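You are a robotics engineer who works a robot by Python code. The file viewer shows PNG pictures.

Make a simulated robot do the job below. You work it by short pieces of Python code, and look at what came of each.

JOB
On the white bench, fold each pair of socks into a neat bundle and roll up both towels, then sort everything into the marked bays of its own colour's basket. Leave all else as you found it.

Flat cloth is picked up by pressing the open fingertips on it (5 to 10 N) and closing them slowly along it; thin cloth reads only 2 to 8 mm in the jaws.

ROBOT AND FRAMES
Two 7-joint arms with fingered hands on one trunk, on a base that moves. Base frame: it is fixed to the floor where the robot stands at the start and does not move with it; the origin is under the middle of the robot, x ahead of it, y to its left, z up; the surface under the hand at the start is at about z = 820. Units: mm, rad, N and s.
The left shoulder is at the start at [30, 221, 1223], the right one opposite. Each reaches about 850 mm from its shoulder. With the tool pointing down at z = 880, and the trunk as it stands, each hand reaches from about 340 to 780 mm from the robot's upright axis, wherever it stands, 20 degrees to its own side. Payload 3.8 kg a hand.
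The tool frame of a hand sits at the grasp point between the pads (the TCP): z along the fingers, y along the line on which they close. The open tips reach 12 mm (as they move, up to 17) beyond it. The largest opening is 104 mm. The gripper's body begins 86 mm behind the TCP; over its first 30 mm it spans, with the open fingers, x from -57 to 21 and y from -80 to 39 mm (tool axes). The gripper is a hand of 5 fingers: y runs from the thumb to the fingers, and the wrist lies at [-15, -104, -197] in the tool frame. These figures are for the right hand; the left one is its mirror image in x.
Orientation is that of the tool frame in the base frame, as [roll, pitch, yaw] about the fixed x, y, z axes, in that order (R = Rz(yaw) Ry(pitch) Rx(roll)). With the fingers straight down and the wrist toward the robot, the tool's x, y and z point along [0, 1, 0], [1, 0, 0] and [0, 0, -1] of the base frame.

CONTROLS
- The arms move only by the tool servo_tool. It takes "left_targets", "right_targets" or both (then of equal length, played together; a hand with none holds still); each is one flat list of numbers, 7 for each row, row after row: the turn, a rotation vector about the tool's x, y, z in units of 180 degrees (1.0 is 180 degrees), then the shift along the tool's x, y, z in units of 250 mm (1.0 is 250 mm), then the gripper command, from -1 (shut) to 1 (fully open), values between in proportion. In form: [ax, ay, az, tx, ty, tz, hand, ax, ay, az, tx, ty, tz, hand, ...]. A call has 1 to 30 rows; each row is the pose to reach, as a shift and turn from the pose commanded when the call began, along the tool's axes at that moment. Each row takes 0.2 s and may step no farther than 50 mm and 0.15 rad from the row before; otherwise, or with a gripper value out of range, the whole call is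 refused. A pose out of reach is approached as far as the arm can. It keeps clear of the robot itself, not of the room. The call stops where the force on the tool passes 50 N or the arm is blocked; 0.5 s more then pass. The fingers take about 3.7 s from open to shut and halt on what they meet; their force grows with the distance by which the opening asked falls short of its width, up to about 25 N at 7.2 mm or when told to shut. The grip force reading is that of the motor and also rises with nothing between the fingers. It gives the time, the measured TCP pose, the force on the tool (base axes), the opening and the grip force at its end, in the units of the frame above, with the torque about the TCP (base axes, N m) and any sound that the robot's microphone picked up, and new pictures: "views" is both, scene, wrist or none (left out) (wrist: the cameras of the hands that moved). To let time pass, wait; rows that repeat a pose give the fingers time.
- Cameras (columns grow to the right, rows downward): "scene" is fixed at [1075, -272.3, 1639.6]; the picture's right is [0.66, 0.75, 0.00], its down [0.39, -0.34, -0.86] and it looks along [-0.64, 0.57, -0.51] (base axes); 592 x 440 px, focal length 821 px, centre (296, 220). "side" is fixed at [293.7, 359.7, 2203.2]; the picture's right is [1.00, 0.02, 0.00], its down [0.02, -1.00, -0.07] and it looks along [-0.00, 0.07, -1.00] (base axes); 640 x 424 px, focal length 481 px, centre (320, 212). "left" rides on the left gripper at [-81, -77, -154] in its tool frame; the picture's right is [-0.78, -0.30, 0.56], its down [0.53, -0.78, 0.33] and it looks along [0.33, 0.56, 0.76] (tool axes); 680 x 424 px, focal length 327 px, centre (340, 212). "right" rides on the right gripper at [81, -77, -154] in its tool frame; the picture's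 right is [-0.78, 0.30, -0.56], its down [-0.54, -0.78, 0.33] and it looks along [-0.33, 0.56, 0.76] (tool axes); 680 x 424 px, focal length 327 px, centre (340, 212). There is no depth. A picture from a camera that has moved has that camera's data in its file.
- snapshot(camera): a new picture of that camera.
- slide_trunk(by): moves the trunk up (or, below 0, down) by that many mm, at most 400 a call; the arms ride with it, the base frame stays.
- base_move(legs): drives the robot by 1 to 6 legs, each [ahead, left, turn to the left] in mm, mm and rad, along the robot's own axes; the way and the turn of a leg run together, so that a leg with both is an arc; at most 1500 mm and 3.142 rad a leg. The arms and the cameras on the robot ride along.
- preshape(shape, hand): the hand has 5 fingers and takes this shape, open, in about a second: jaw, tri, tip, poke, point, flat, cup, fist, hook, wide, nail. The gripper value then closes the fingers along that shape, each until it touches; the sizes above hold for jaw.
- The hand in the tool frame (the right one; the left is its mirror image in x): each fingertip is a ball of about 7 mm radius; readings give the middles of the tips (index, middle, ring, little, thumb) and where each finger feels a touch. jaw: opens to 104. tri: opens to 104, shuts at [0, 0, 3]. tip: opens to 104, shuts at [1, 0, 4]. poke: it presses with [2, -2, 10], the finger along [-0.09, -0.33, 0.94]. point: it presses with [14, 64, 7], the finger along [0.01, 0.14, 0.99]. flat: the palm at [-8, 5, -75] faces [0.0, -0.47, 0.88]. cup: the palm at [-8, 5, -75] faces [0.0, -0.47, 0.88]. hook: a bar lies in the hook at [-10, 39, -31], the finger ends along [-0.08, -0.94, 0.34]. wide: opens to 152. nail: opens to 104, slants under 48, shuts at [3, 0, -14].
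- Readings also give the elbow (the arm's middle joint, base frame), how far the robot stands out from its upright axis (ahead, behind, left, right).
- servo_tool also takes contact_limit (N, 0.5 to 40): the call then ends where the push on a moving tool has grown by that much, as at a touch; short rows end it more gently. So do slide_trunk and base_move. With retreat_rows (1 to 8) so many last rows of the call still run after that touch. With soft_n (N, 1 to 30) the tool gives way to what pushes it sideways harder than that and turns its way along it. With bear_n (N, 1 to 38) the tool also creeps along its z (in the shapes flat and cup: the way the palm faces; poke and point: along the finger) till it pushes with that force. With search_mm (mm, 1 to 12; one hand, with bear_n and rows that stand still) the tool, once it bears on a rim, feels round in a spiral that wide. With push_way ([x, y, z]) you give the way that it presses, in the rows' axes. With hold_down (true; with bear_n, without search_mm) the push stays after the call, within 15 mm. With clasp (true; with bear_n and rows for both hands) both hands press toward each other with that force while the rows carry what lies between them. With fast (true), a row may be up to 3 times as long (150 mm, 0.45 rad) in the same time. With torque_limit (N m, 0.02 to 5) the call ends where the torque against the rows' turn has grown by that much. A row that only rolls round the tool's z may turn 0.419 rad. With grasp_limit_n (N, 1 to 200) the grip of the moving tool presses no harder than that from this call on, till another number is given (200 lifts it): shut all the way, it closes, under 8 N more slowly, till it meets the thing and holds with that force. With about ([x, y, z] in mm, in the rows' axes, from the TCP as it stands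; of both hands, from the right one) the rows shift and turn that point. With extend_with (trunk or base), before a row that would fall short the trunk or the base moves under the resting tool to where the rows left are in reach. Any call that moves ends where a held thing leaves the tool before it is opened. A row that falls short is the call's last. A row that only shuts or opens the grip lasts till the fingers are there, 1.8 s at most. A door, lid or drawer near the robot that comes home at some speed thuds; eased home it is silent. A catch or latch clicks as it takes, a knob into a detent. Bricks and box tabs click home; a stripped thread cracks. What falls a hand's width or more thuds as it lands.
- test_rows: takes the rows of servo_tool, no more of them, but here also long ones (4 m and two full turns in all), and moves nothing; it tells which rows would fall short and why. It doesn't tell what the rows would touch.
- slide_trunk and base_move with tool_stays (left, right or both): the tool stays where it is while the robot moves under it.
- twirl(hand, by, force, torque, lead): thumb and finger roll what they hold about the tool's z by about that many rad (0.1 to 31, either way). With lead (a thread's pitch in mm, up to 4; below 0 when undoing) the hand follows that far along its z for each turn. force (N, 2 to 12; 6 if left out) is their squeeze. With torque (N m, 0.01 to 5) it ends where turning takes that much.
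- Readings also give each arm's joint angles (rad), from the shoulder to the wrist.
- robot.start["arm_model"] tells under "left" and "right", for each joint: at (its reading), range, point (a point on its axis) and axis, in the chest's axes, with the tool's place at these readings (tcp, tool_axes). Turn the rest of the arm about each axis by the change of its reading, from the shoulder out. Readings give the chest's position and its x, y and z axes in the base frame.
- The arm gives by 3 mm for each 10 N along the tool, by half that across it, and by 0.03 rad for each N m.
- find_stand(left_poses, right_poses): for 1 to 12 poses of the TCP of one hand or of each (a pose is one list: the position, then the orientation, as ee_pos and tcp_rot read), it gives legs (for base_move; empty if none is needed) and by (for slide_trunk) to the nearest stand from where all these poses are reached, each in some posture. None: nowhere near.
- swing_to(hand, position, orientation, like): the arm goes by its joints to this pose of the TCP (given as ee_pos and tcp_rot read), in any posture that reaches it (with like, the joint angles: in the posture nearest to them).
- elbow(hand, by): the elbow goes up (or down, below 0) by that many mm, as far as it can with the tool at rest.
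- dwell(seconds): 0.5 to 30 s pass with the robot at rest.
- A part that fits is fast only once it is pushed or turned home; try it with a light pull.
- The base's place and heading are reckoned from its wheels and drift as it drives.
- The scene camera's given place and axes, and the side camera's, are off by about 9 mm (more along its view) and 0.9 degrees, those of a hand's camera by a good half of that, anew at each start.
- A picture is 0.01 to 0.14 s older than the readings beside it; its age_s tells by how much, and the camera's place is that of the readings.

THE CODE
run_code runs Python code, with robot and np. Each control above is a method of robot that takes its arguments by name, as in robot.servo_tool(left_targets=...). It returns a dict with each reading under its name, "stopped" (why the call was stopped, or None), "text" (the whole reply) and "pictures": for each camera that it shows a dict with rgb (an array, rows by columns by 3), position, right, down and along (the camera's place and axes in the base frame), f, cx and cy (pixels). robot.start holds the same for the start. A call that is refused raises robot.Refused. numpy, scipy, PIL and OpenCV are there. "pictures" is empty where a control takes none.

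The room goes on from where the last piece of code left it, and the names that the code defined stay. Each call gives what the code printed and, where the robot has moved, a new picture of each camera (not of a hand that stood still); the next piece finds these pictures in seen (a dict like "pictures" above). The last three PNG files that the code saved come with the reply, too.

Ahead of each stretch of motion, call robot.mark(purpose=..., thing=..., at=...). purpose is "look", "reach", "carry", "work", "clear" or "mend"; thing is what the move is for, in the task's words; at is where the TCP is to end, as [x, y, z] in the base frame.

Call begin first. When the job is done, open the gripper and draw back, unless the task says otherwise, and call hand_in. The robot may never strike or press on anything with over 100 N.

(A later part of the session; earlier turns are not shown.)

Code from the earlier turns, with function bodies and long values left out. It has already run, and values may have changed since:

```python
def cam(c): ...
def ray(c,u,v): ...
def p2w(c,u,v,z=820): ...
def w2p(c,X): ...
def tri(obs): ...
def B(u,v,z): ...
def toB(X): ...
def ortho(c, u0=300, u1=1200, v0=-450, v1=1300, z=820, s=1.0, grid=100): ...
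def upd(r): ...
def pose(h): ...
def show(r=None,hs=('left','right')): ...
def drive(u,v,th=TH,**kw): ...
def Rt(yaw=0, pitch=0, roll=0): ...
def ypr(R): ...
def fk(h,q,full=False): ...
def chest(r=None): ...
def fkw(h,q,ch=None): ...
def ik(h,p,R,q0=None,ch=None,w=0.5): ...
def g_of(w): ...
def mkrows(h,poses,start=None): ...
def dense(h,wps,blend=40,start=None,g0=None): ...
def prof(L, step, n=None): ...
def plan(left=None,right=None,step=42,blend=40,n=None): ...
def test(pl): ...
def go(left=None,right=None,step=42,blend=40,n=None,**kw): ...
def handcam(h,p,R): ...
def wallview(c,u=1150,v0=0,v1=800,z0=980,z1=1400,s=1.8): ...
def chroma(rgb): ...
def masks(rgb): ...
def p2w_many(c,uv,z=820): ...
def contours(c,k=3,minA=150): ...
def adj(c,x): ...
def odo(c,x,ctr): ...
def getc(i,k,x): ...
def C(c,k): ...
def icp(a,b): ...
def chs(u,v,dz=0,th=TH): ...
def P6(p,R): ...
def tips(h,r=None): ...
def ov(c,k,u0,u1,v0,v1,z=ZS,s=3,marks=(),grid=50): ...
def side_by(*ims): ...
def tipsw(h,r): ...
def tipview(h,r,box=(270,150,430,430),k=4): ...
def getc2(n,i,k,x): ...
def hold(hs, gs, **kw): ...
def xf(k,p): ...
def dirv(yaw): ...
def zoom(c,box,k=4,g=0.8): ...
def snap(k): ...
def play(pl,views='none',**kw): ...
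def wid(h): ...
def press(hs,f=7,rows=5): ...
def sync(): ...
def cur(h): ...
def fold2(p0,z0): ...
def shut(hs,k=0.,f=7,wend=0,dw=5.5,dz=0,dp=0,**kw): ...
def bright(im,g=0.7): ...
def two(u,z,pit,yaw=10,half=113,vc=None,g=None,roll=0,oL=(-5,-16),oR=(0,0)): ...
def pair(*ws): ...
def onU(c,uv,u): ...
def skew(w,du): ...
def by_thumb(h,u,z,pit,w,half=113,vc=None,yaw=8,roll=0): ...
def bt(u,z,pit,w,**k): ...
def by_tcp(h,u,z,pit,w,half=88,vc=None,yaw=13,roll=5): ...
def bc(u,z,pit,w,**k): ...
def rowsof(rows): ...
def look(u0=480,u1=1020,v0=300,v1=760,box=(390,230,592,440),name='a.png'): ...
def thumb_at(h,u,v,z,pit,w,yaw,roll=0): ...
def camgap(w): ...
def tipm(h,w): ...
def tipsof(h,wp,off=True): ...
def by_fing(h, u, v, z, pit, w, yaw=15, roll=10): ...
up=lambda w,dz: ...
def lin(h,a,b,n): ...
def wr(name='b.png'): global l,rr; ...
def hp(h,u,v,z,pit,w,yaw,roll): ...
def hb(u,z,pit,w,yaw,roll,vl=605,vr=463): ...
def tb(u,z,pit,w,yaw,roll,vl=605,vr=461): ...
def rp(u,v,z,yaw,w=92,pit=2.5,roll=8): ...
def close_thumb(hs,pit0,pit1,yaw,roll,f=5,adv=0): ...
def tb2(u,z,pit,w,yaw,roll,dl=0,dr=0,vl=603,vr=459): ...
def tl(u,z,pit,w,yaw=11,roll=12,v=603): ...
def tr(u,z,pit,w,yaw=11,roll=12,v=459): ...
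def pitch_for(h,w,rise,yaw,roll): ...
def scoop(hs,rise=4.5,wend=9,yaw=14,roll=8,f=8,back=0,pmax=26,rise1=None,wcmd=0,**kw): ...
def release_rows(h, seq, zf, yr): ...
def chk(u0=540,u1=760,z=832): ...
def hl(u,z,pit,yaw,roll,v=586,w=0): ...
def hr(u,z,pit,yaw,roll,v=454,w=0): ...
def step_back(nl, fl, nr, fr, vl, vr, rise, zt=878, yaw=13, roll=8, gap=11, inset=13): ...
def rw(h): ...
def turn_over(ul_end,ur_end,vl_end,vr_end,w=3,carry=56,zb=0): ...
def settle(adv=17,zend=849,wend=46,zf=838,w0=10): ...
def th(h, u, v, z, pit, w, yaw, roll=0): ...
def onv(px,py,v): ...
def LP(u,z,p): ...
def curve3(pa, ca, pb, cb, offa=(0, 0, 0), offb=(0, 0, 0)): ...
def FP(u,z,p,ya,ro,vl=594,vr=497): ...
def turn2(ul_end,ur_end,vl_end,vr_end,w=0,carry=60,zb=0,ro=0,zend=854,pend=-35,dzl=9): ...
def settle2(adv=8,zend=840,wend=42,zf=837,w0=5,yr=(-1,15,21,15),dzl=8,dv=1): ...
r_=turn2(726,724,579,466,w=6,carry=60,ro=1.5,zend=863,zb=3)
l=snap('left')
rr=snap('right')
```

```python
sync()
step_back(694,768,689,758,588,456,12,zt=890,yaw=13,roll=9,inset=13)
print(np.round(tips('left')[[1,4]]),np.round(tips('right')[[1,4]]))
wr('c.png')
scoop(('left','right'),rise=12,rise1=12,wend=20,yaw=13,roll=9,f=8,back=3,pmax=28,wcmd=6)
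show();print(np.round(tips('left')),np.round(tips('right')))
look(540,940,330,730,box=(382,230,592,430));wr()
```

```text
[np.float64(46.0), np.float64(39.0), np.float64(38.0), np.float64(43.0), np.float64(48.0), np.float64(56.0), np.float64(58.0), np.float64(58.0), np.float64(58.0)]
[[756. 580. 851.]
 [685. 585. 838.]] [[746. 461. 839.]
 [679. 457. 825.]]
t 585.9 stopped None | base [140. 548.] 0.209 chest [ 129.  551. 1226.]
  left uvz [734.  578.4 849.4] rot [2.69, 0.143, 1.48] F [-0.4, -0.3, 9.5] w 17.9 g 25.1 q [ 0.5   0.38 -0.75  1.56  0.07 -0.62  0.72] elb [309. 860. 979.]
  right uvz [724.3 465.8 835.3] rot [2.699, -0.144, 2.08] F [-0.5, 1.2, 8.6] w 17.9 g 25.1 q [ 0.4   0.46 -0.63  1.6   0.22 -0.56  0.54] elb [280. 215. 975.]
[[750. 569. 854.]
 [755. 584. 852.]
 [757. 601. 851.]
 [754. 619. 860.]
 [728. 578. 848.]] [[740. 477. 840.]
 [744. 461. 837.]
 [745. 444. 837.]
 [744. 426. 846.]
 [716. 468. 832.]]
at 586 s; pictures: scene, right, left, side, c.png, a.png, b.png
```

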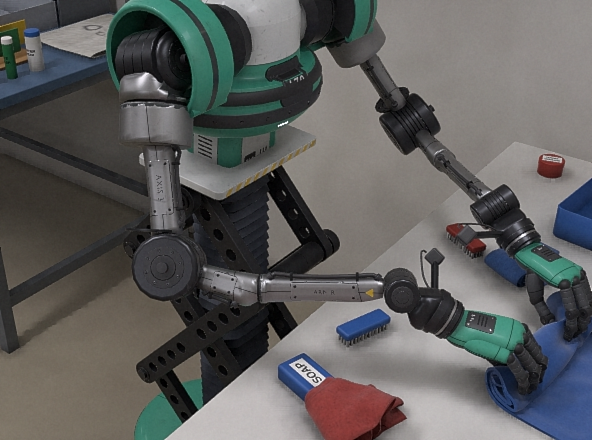

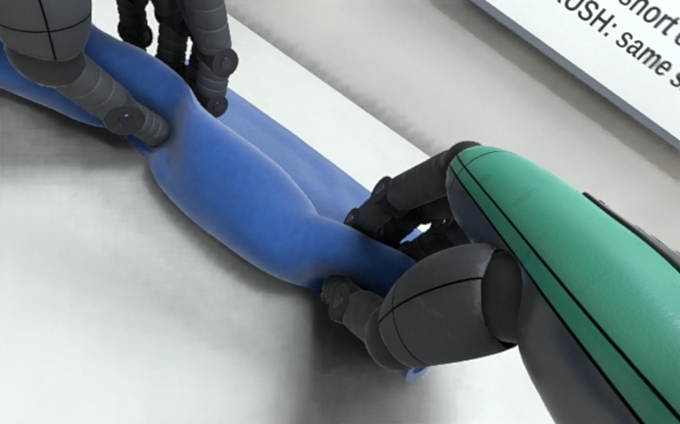

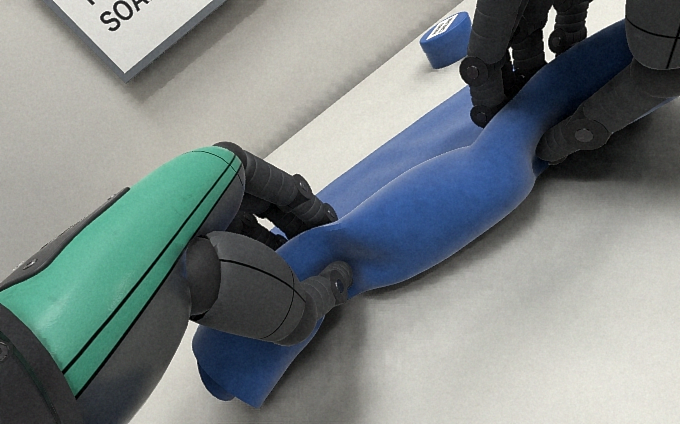

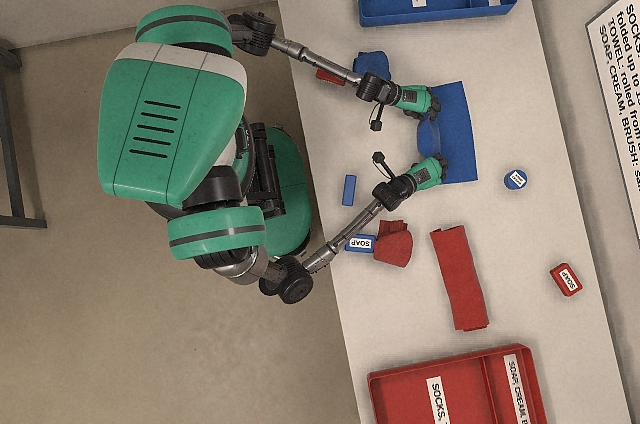

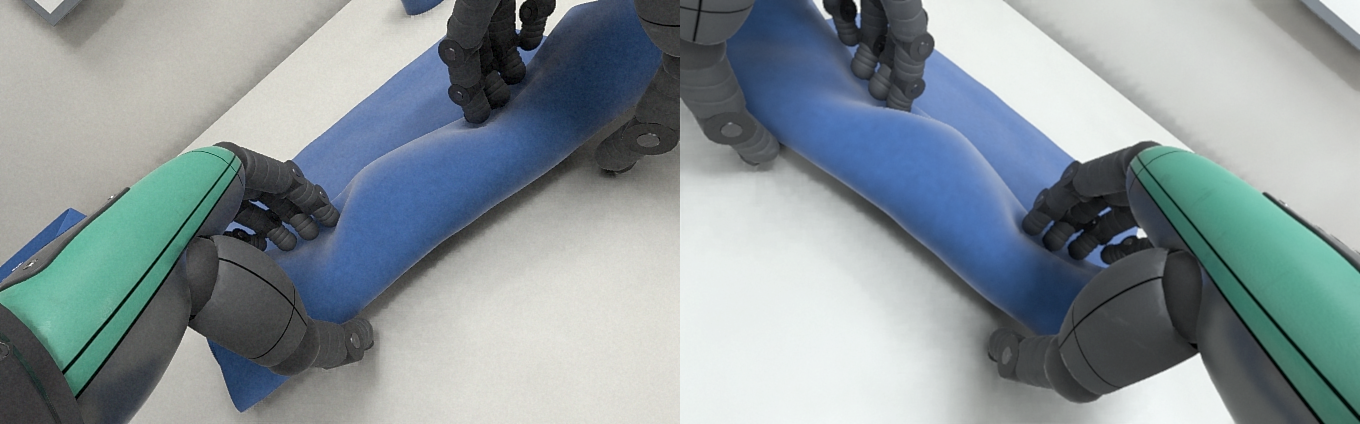

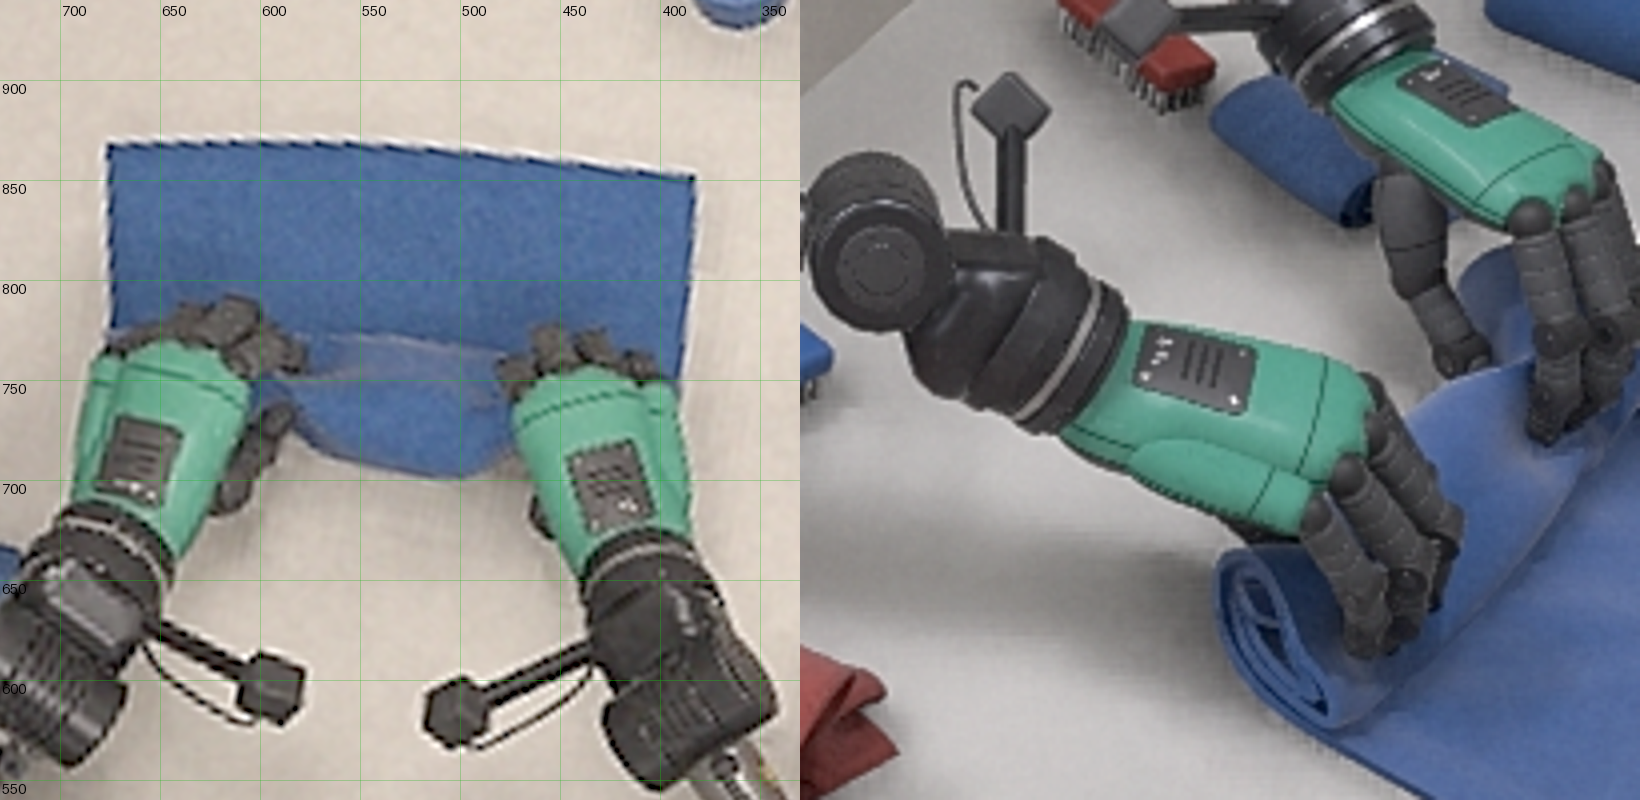

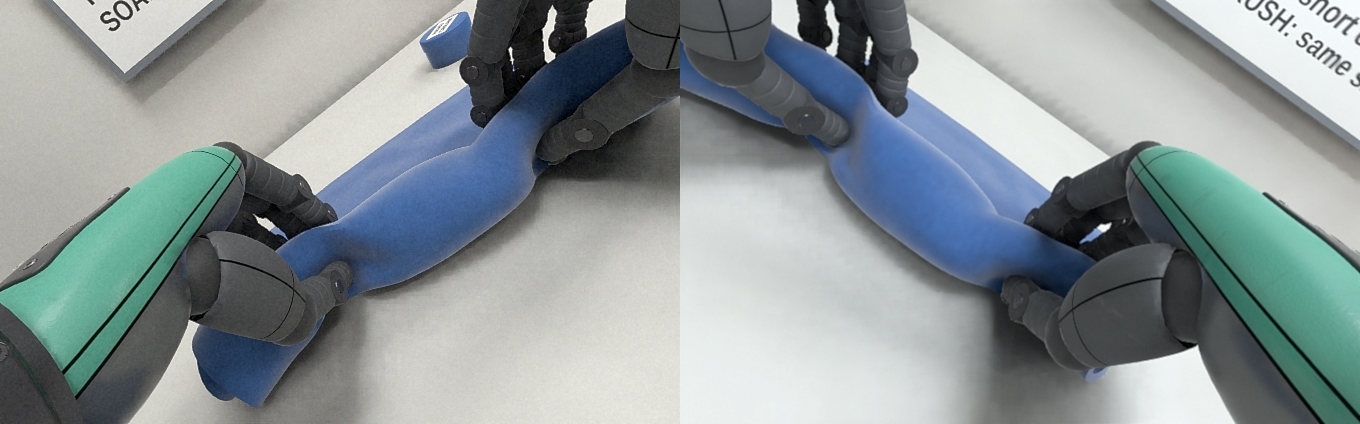

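```python
r_=turn2(724,724,578,465,w=7,carry=59,ro=1.5,zend=865,zb=4)
show();look(540,940,330,730,box=(382,230,592,430),name='c.png')
if r_ is not None:
    settle2(adv=18,zend=858,wend=50,w0=14,zf=842,yr=(-1,12,18.5,15))
    show();print(np.round(tips('left')[[1,4]]),np.round(tips('right')[[1,4]]))
look(540,940,330,730,box=(382,230,592,430));l=snap('left');rr=snap('right')
side_by(bright(ov(rr,'right',620,860,380,720,z=838,s=2.2)),bright(ov(l,'left',620,860,380,720,z=846,s=2.2))).save('b.png')
```

```text
[np.float64(73.0), np.float64(74.0), np.float64(72.0), np.float64(66.0), np.float64(60.0), np.float64(55.0), np.float64(53.0), np.float64(52.0), np.float64(53.0), np.float64(53.0), np.float64(55.0), np.float64(58.0), np.float64(60.0)]
TEST 13 rows: every row is in reach
left fingertips at the last pose, as now bent (base frame): [[604.0, 714.0, 859.0], [597.0, 729.0, 855.0], [589.0, 744.0, 855.0], [588.0, 762.0, 862.0], [586.0, 715.0, 875.0]]
right fingertips at the last pose, as now bent (base frame): [[625.0, 615.0, 851.0], [624.0, 597.0, 847.0], [624.0, 581.0, 846.0], [631.0, 563.0, 853.0], [607.0, 607.0, 868.0]]
t 589.1 stopped None | base [140. 548.] 0.209 chest [ 132.  551. 1226.]
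  left uvz [725.  579.1 871.1] rot [-2.488, 0.257, 2.011] F [-0.3, -0.3, 0.0] w 9.2 g 8.8 q [ 1.09  0.04 -0.64  0.72  0.77 -1.48  0.6 ] elb [ 434.  763. 1090.]
  right uvz [725.6 464.6 863.2] rot [-2.5, -0.257, 1.554] F [-0.4, 1.1, 0.2] w 10.1 g 11.4 q [ 1.04  0.14 -0.61  0.8   0.79 -1.5   0.53] elb [ 425.  303. 1078.]
[np.float64(53.0), np.float64(47.0), np.float64(44.0), np.float64(43.0), np.float64(42.0), np.float64(42.0), np.float64(42.0), np.float64(43.0)]
t 591.4 stopped None | base [140. 548.] 0.209 chest [ 132.  551. 1226.]
  left uvz [764.7 572.1 863. ] rot [-2.963, 0.26, 1.616] F [-0.3, -0.1, 0.4] w 48.1 g 0.1 q [ 0.98  0.17 -0.79  1.    0.75 -1.13  0.41] elb [ 415.  800. 1061.]
  right uvz [763.6 472.8 854.9] rot [-2.961, -0.258, 1.942] F [-0.3, 0.3, 0.3] w 49.0 g 0.1 q [ 0.9   0.23 -0.65  1.05  0.73 -1.16  0.29] elb [ 399.  279. 1046.]
[[796. 575. 851.]
 [732. 578. 866.]] [[795. 470. 843.]
 [731. 466. 857.]]
at 591 s; pictures: scene, right, left, side, c.png, a.png, b.png
```

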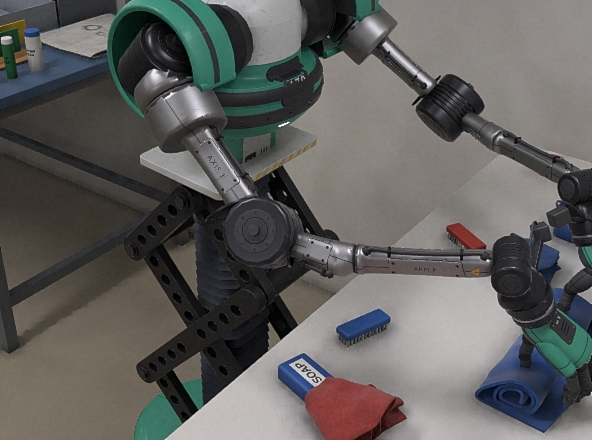

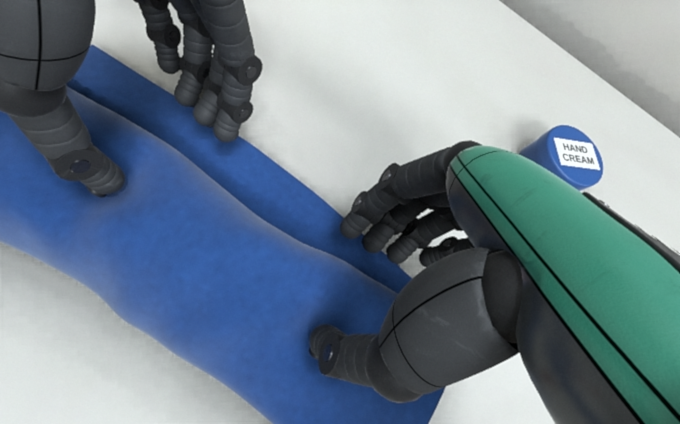

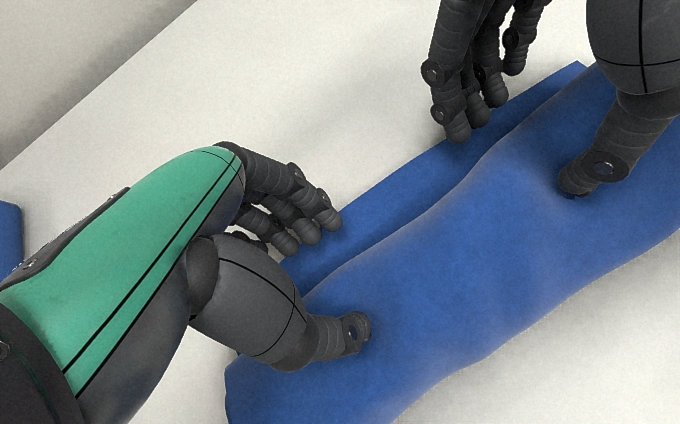

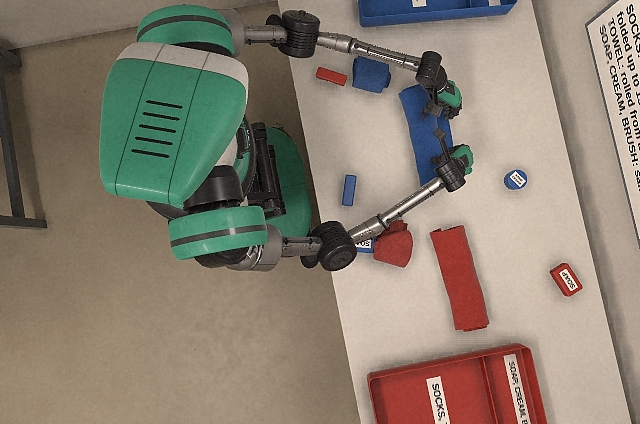

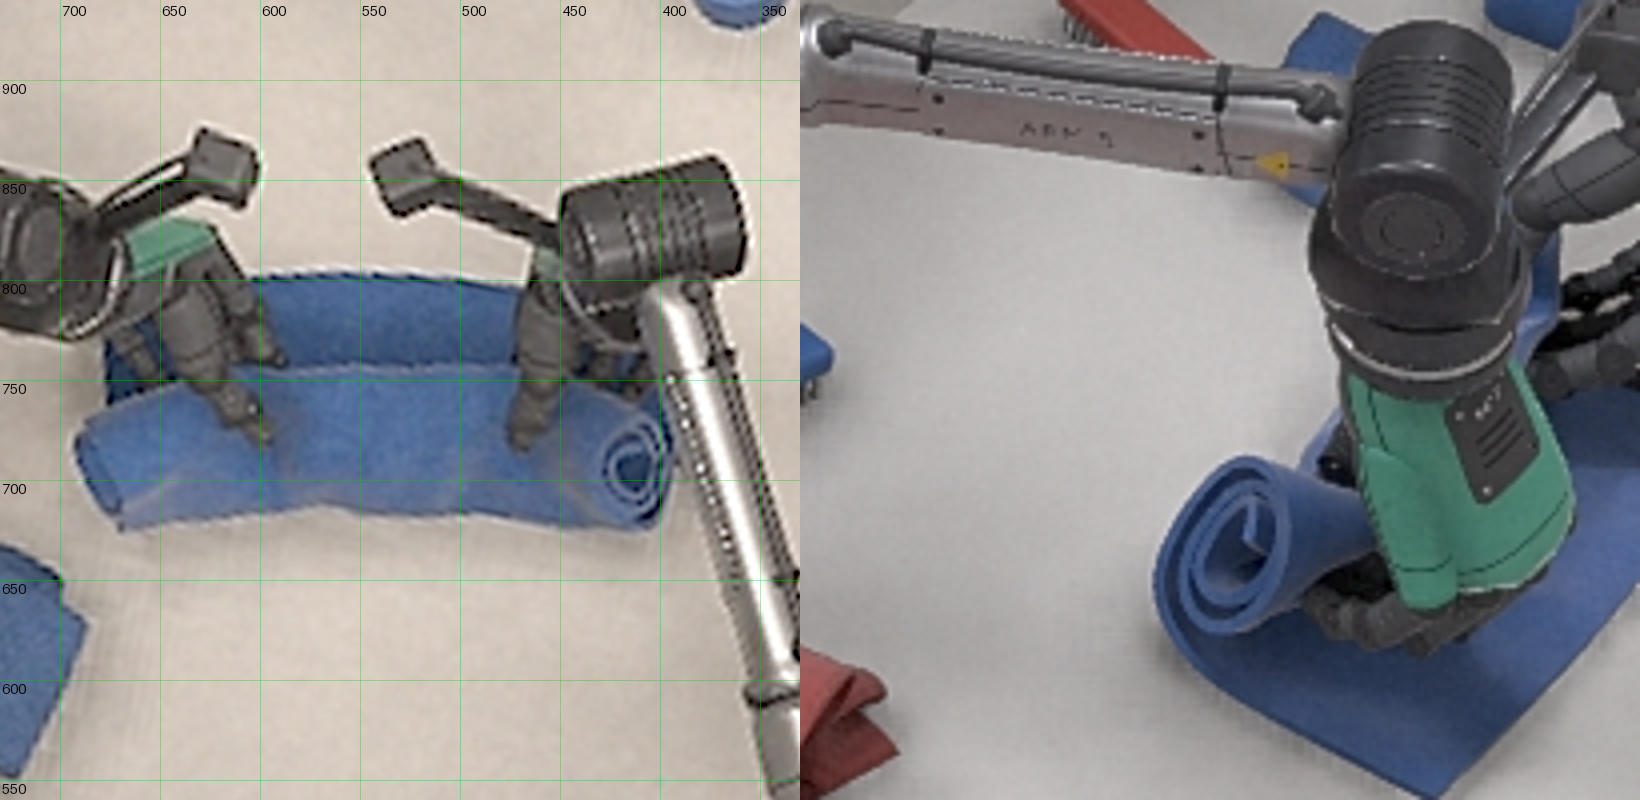

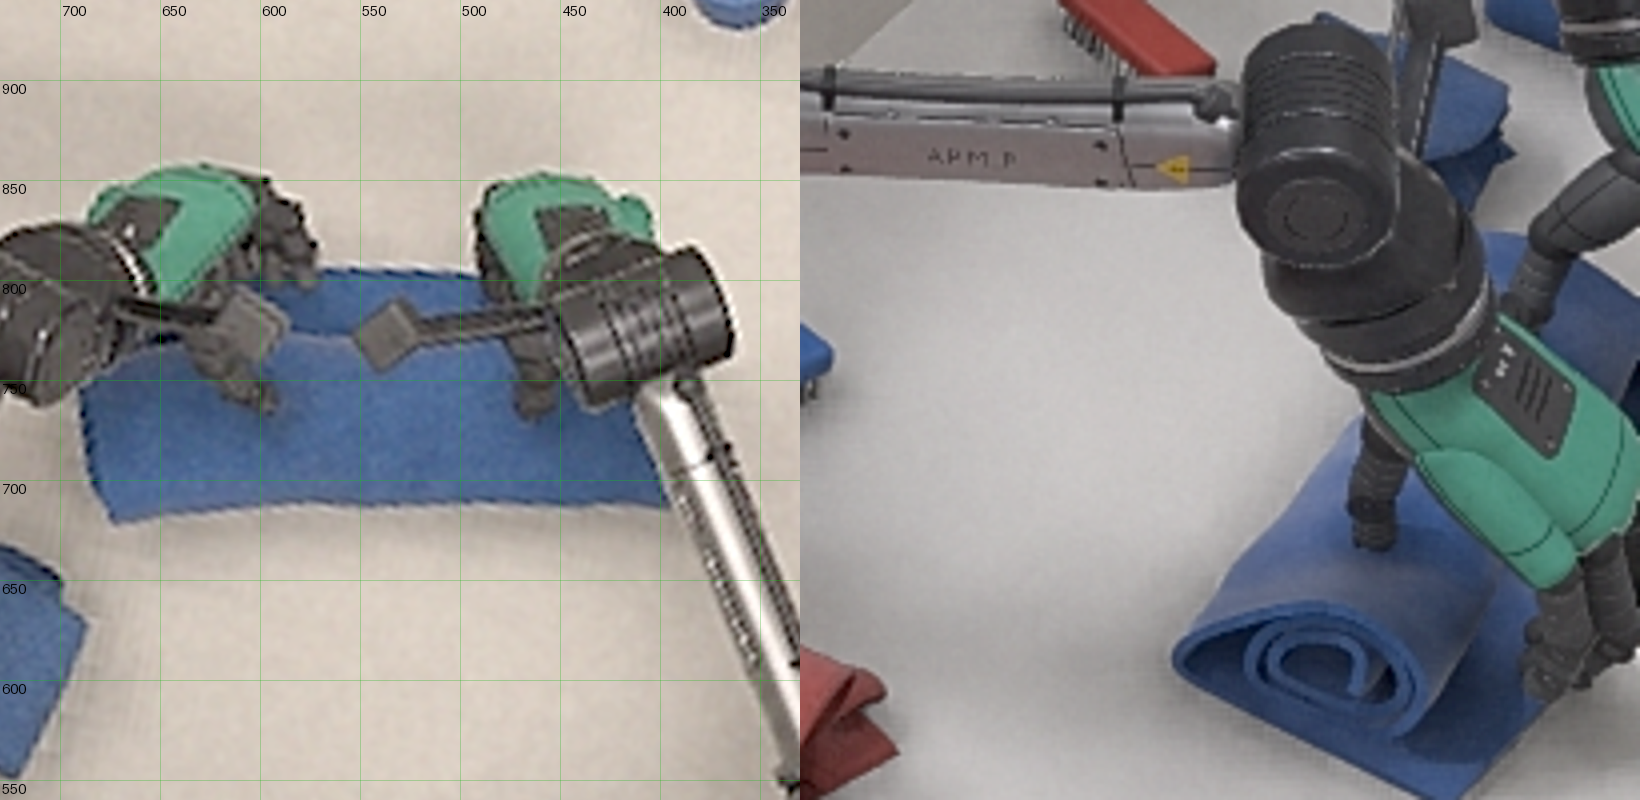

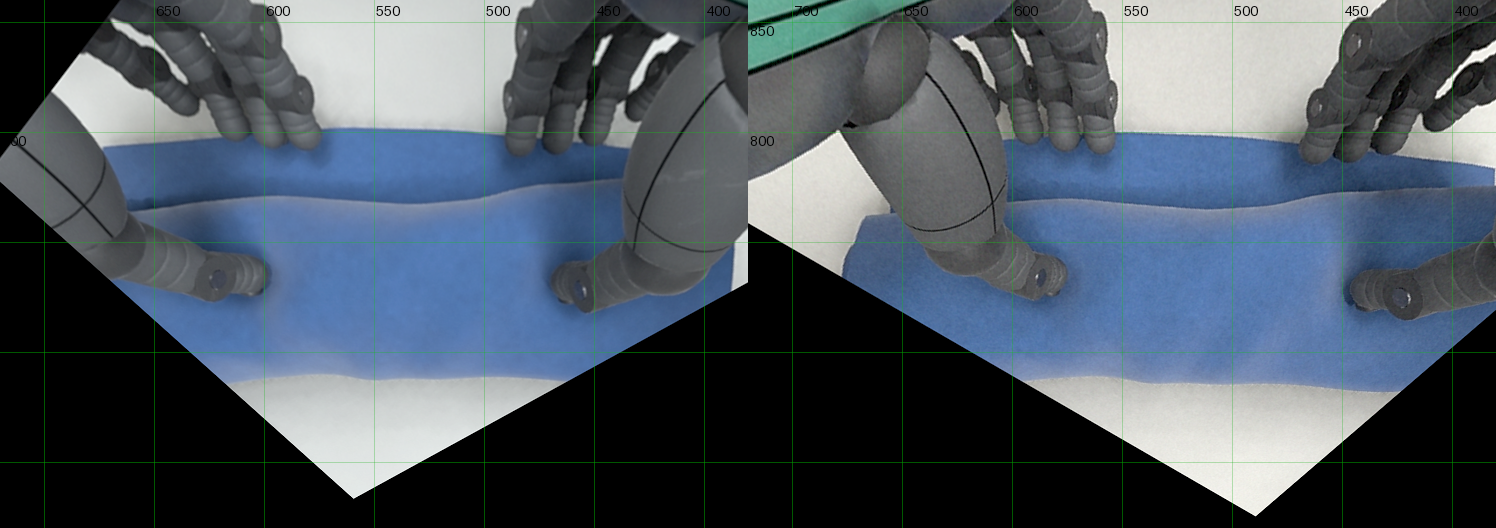

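```python
sync()
step_back(686,766,688,770,590,458,11,zt=894,yaw=13,roll=10,inset=11,gap=13)
print(np.round(tips('left')[[1,4]]),np.round(tips('right')[[1,4]]))
wr('c.png')
scoop(('left','right'),rise=11,rise1=12,wend=22,yaw=13,roll=9,f=8,back=3,pmax=28,wcmd=8)
show();print(np.round(tips('left')),np.round(tips('right')))
look(540,940,330,730,box=(382,230,592,430));wr()
```

```text
[np.float64(39.0), np.float64(31.0), np.float64(31.0), np.float64(36.0), np.float64(44.0), np.float64(55.0), np.float64(57.0), np.float64(57.0), np.float64(57.0)]
[[757. 581. 847.]
 [673. 590. 835.]] [[762. 468. 841.]
 [676. 460. 828.]]
t 599.2 stopped None | base [140. 548.] 0.209 chest [ 129.  551. 1226.]
  left uvz [734.1 577.8 842.2] rot [2.726, 0.139, 1.487] F [-1.4, -0.8, 7.8] w 23.5 g 25.2 q [ 0.55  0.39 -0.8   1.54  0.09 -0.64  0.75] elb [318. 864. 986.]
  right uvz [737.5 469.7 837.1] rot [2.725, -0.147, 2.075] F [-0.5, 0.2, 7.5] w 22.8 g 25.0 q [ 0.45  0.43 -0.64  1.55  0.26 -0.58  0.51] elb [294. 224. 978.]
[[752. 566. 848.]
 [757. 582. 846.]
 [758. 600. 845.]
 [758. 617. 854.]
 [728. 575. 841.]] [[756. 482. 843.]
 [761. 465. 840.]
 [763. 447. 840.]
 [760. 430. 849.]
 [732. 471. 834.]]
at 599 s; pictures: scene, right, left, side, c.png, a.png, b.png
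```

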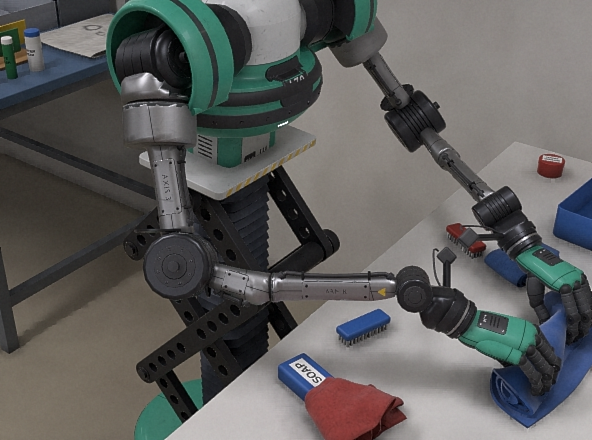

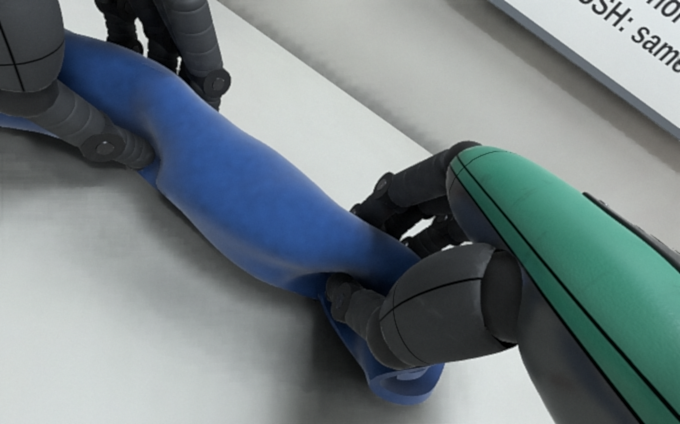

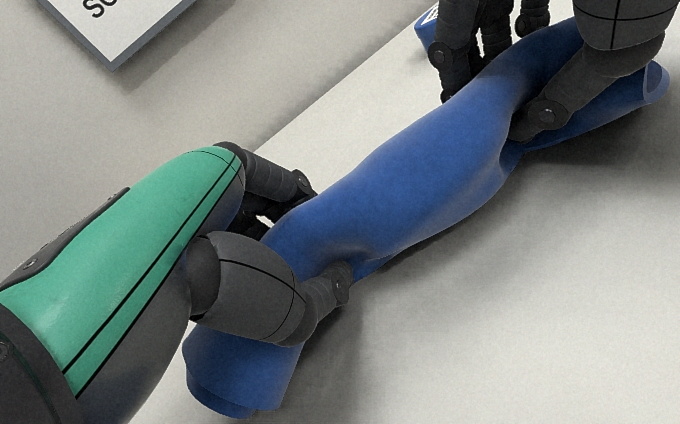

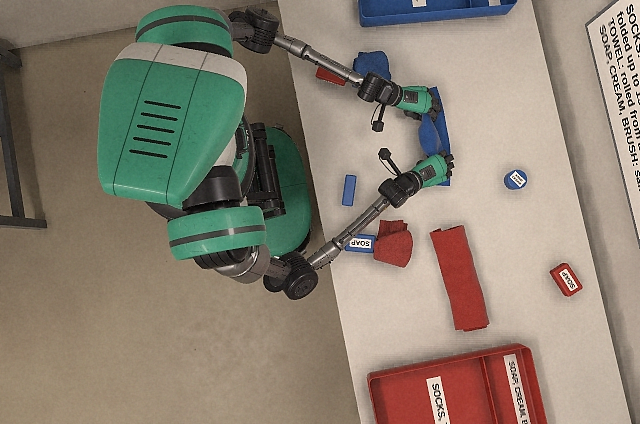

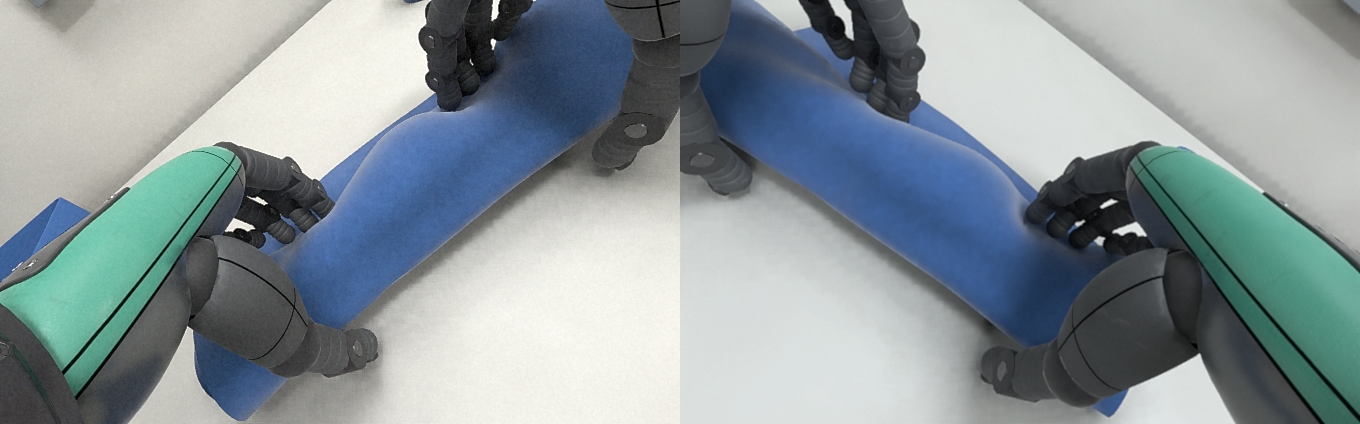

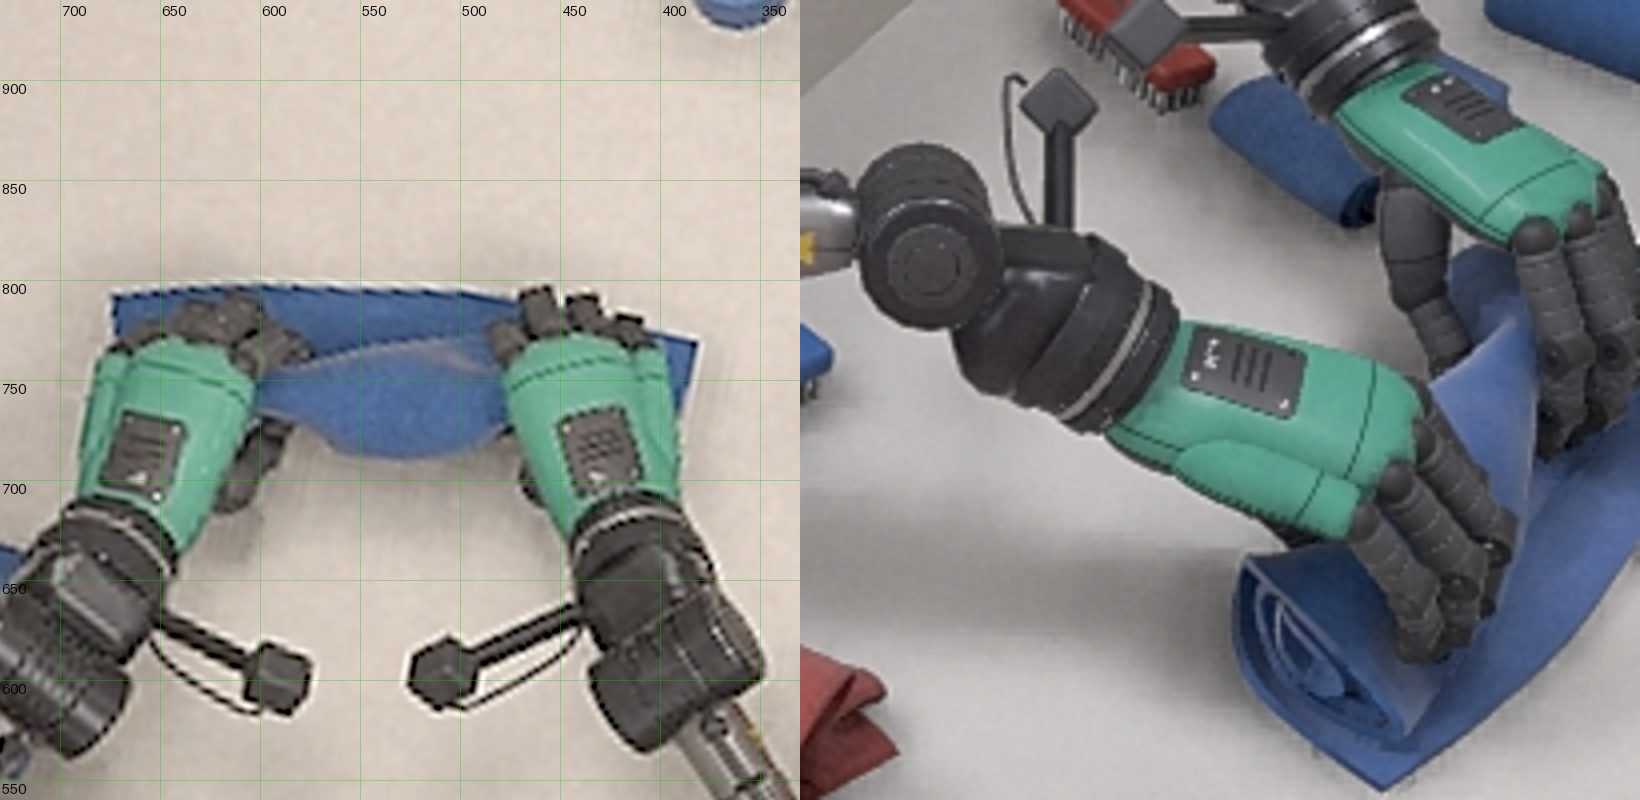

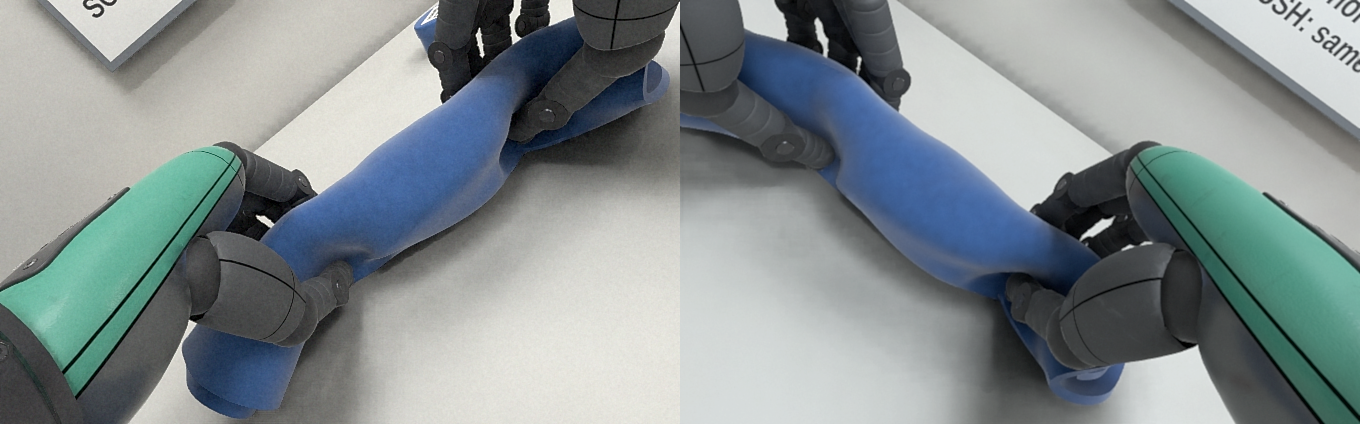

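```python
r_=turn2(720,724,579,468,w=10,carry=54,ro=1.5,zend=864,zb=4)
show();look(540,940,330,730,box=(382,230,592,430),name='c.png')
if r_ is not None:
    settle2(adv=10,zend=861,wend=52,w0=18,zf=842,yr=(0,14,18.5,16))
    show();print(np.round(tips('left')[[1,4]]),np.round(tips('right')[[1,4]]))
look(540,940,330,730,box=(382,230,592,430));l=snap('left');rr=snap('right')
side_by(bright(ov(rr,'right',620,860,380,720,z=838,s=2.2)),bright(ov(l,'left',620,860,380,720,z=846,s=2.2))).save('b.png')
```

```text
[np.float64(67.0), np.float64(71.0), np.float64(70.0), np.float64(64.0), np.float64(58.0), np.float64(54.0), np.float64(51.0), np.float64(50.0), np.float64(50.0), np.float64(51.0), np.float64(53.0), np.float64(56.0), np.float64(58.0)]
TEST 13 rows: every row is in reach
left fingertips at the last pose, as now bent (base frame): [[603.0, 714.0, 859.0], [595.0, 730.0, 854.0], [587.0, 746.0, 854.0], [587.0, 763.0, 861.0], [583.0, 715.0, 877.0]]
right fingertips at the last pose, as now bent (base frame): [[627.0, 619.0, 848.0], [626.0, 601.0, 844.0], [626.0, 584.0, 843.0], [632.0, 567.0, 851.0], [607.0, 610.0, 866.0]]
t 602.5 stopped None | base [140. 548.] 0.209 chest [ 132.  551. 1225.]
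  left uvz [721.3 578.9 871.8] rot [-2.491, 0.26, 2.012] F [0.2, -3.0, -0.4] w 14.5 g 18.9 q [ 1.08  0.07 -0.69  0.78  0.82 -1.48  0.64] elb [ 431.  772. 1086.]
  right uvz [725.4 468.  862.1] rot [-2.492, -0.26, 1.55] F [-0.8, 4.0, 0.5] w 13.8 g 12.9 q [ 1.04  0.13 -0.59  0.78  0.78 -1.5   0.53] elb [ 425.  307. 1078.]
[np.float64(50.0), np.float64(47.0), np.float64(45.0), np.float64(44.0), np.float64(44.0), np.float64(44.0), np.float64(45.0), np.float64(46.0)]
TXT ['left hand out of reach, approached as far as the arm can: row 1 (row 1: the arm is stretched; short by 4.0 mm and 0.035 rad)']
t 604.0 stopped None | base [140. 548.] 0.209 chest [ 132.  550. 1225.]
  left uvz [728.  580.1 864.8] rot [-2.431, 0.241, 1.975] F [0.0, -1.2, 0.0] w 17.7 g 0.0 q [ 1.25 -0.07 -0.68  0.35  0.84 -1.41  0.44] elb [ 448.  732. 1133.]
  right uvz [733.  467.1 853.9] rot [-2.438, -0.243, 1.602] F [-0.6, 2.3, 0.1] w 19.6 g 0.0 q [ 1.23 -0.   -0.6   0.33  0.79 -1.41  0.33] elb [ 448.  347. 1129.]
[[735. 589. 849.]
 [711. 579. 874.]] [[742. 457. 838.]
 [716. 467. 864.]]
at 604 s; pictures: scene, right, left, side, c.png, a.png, b.png
```

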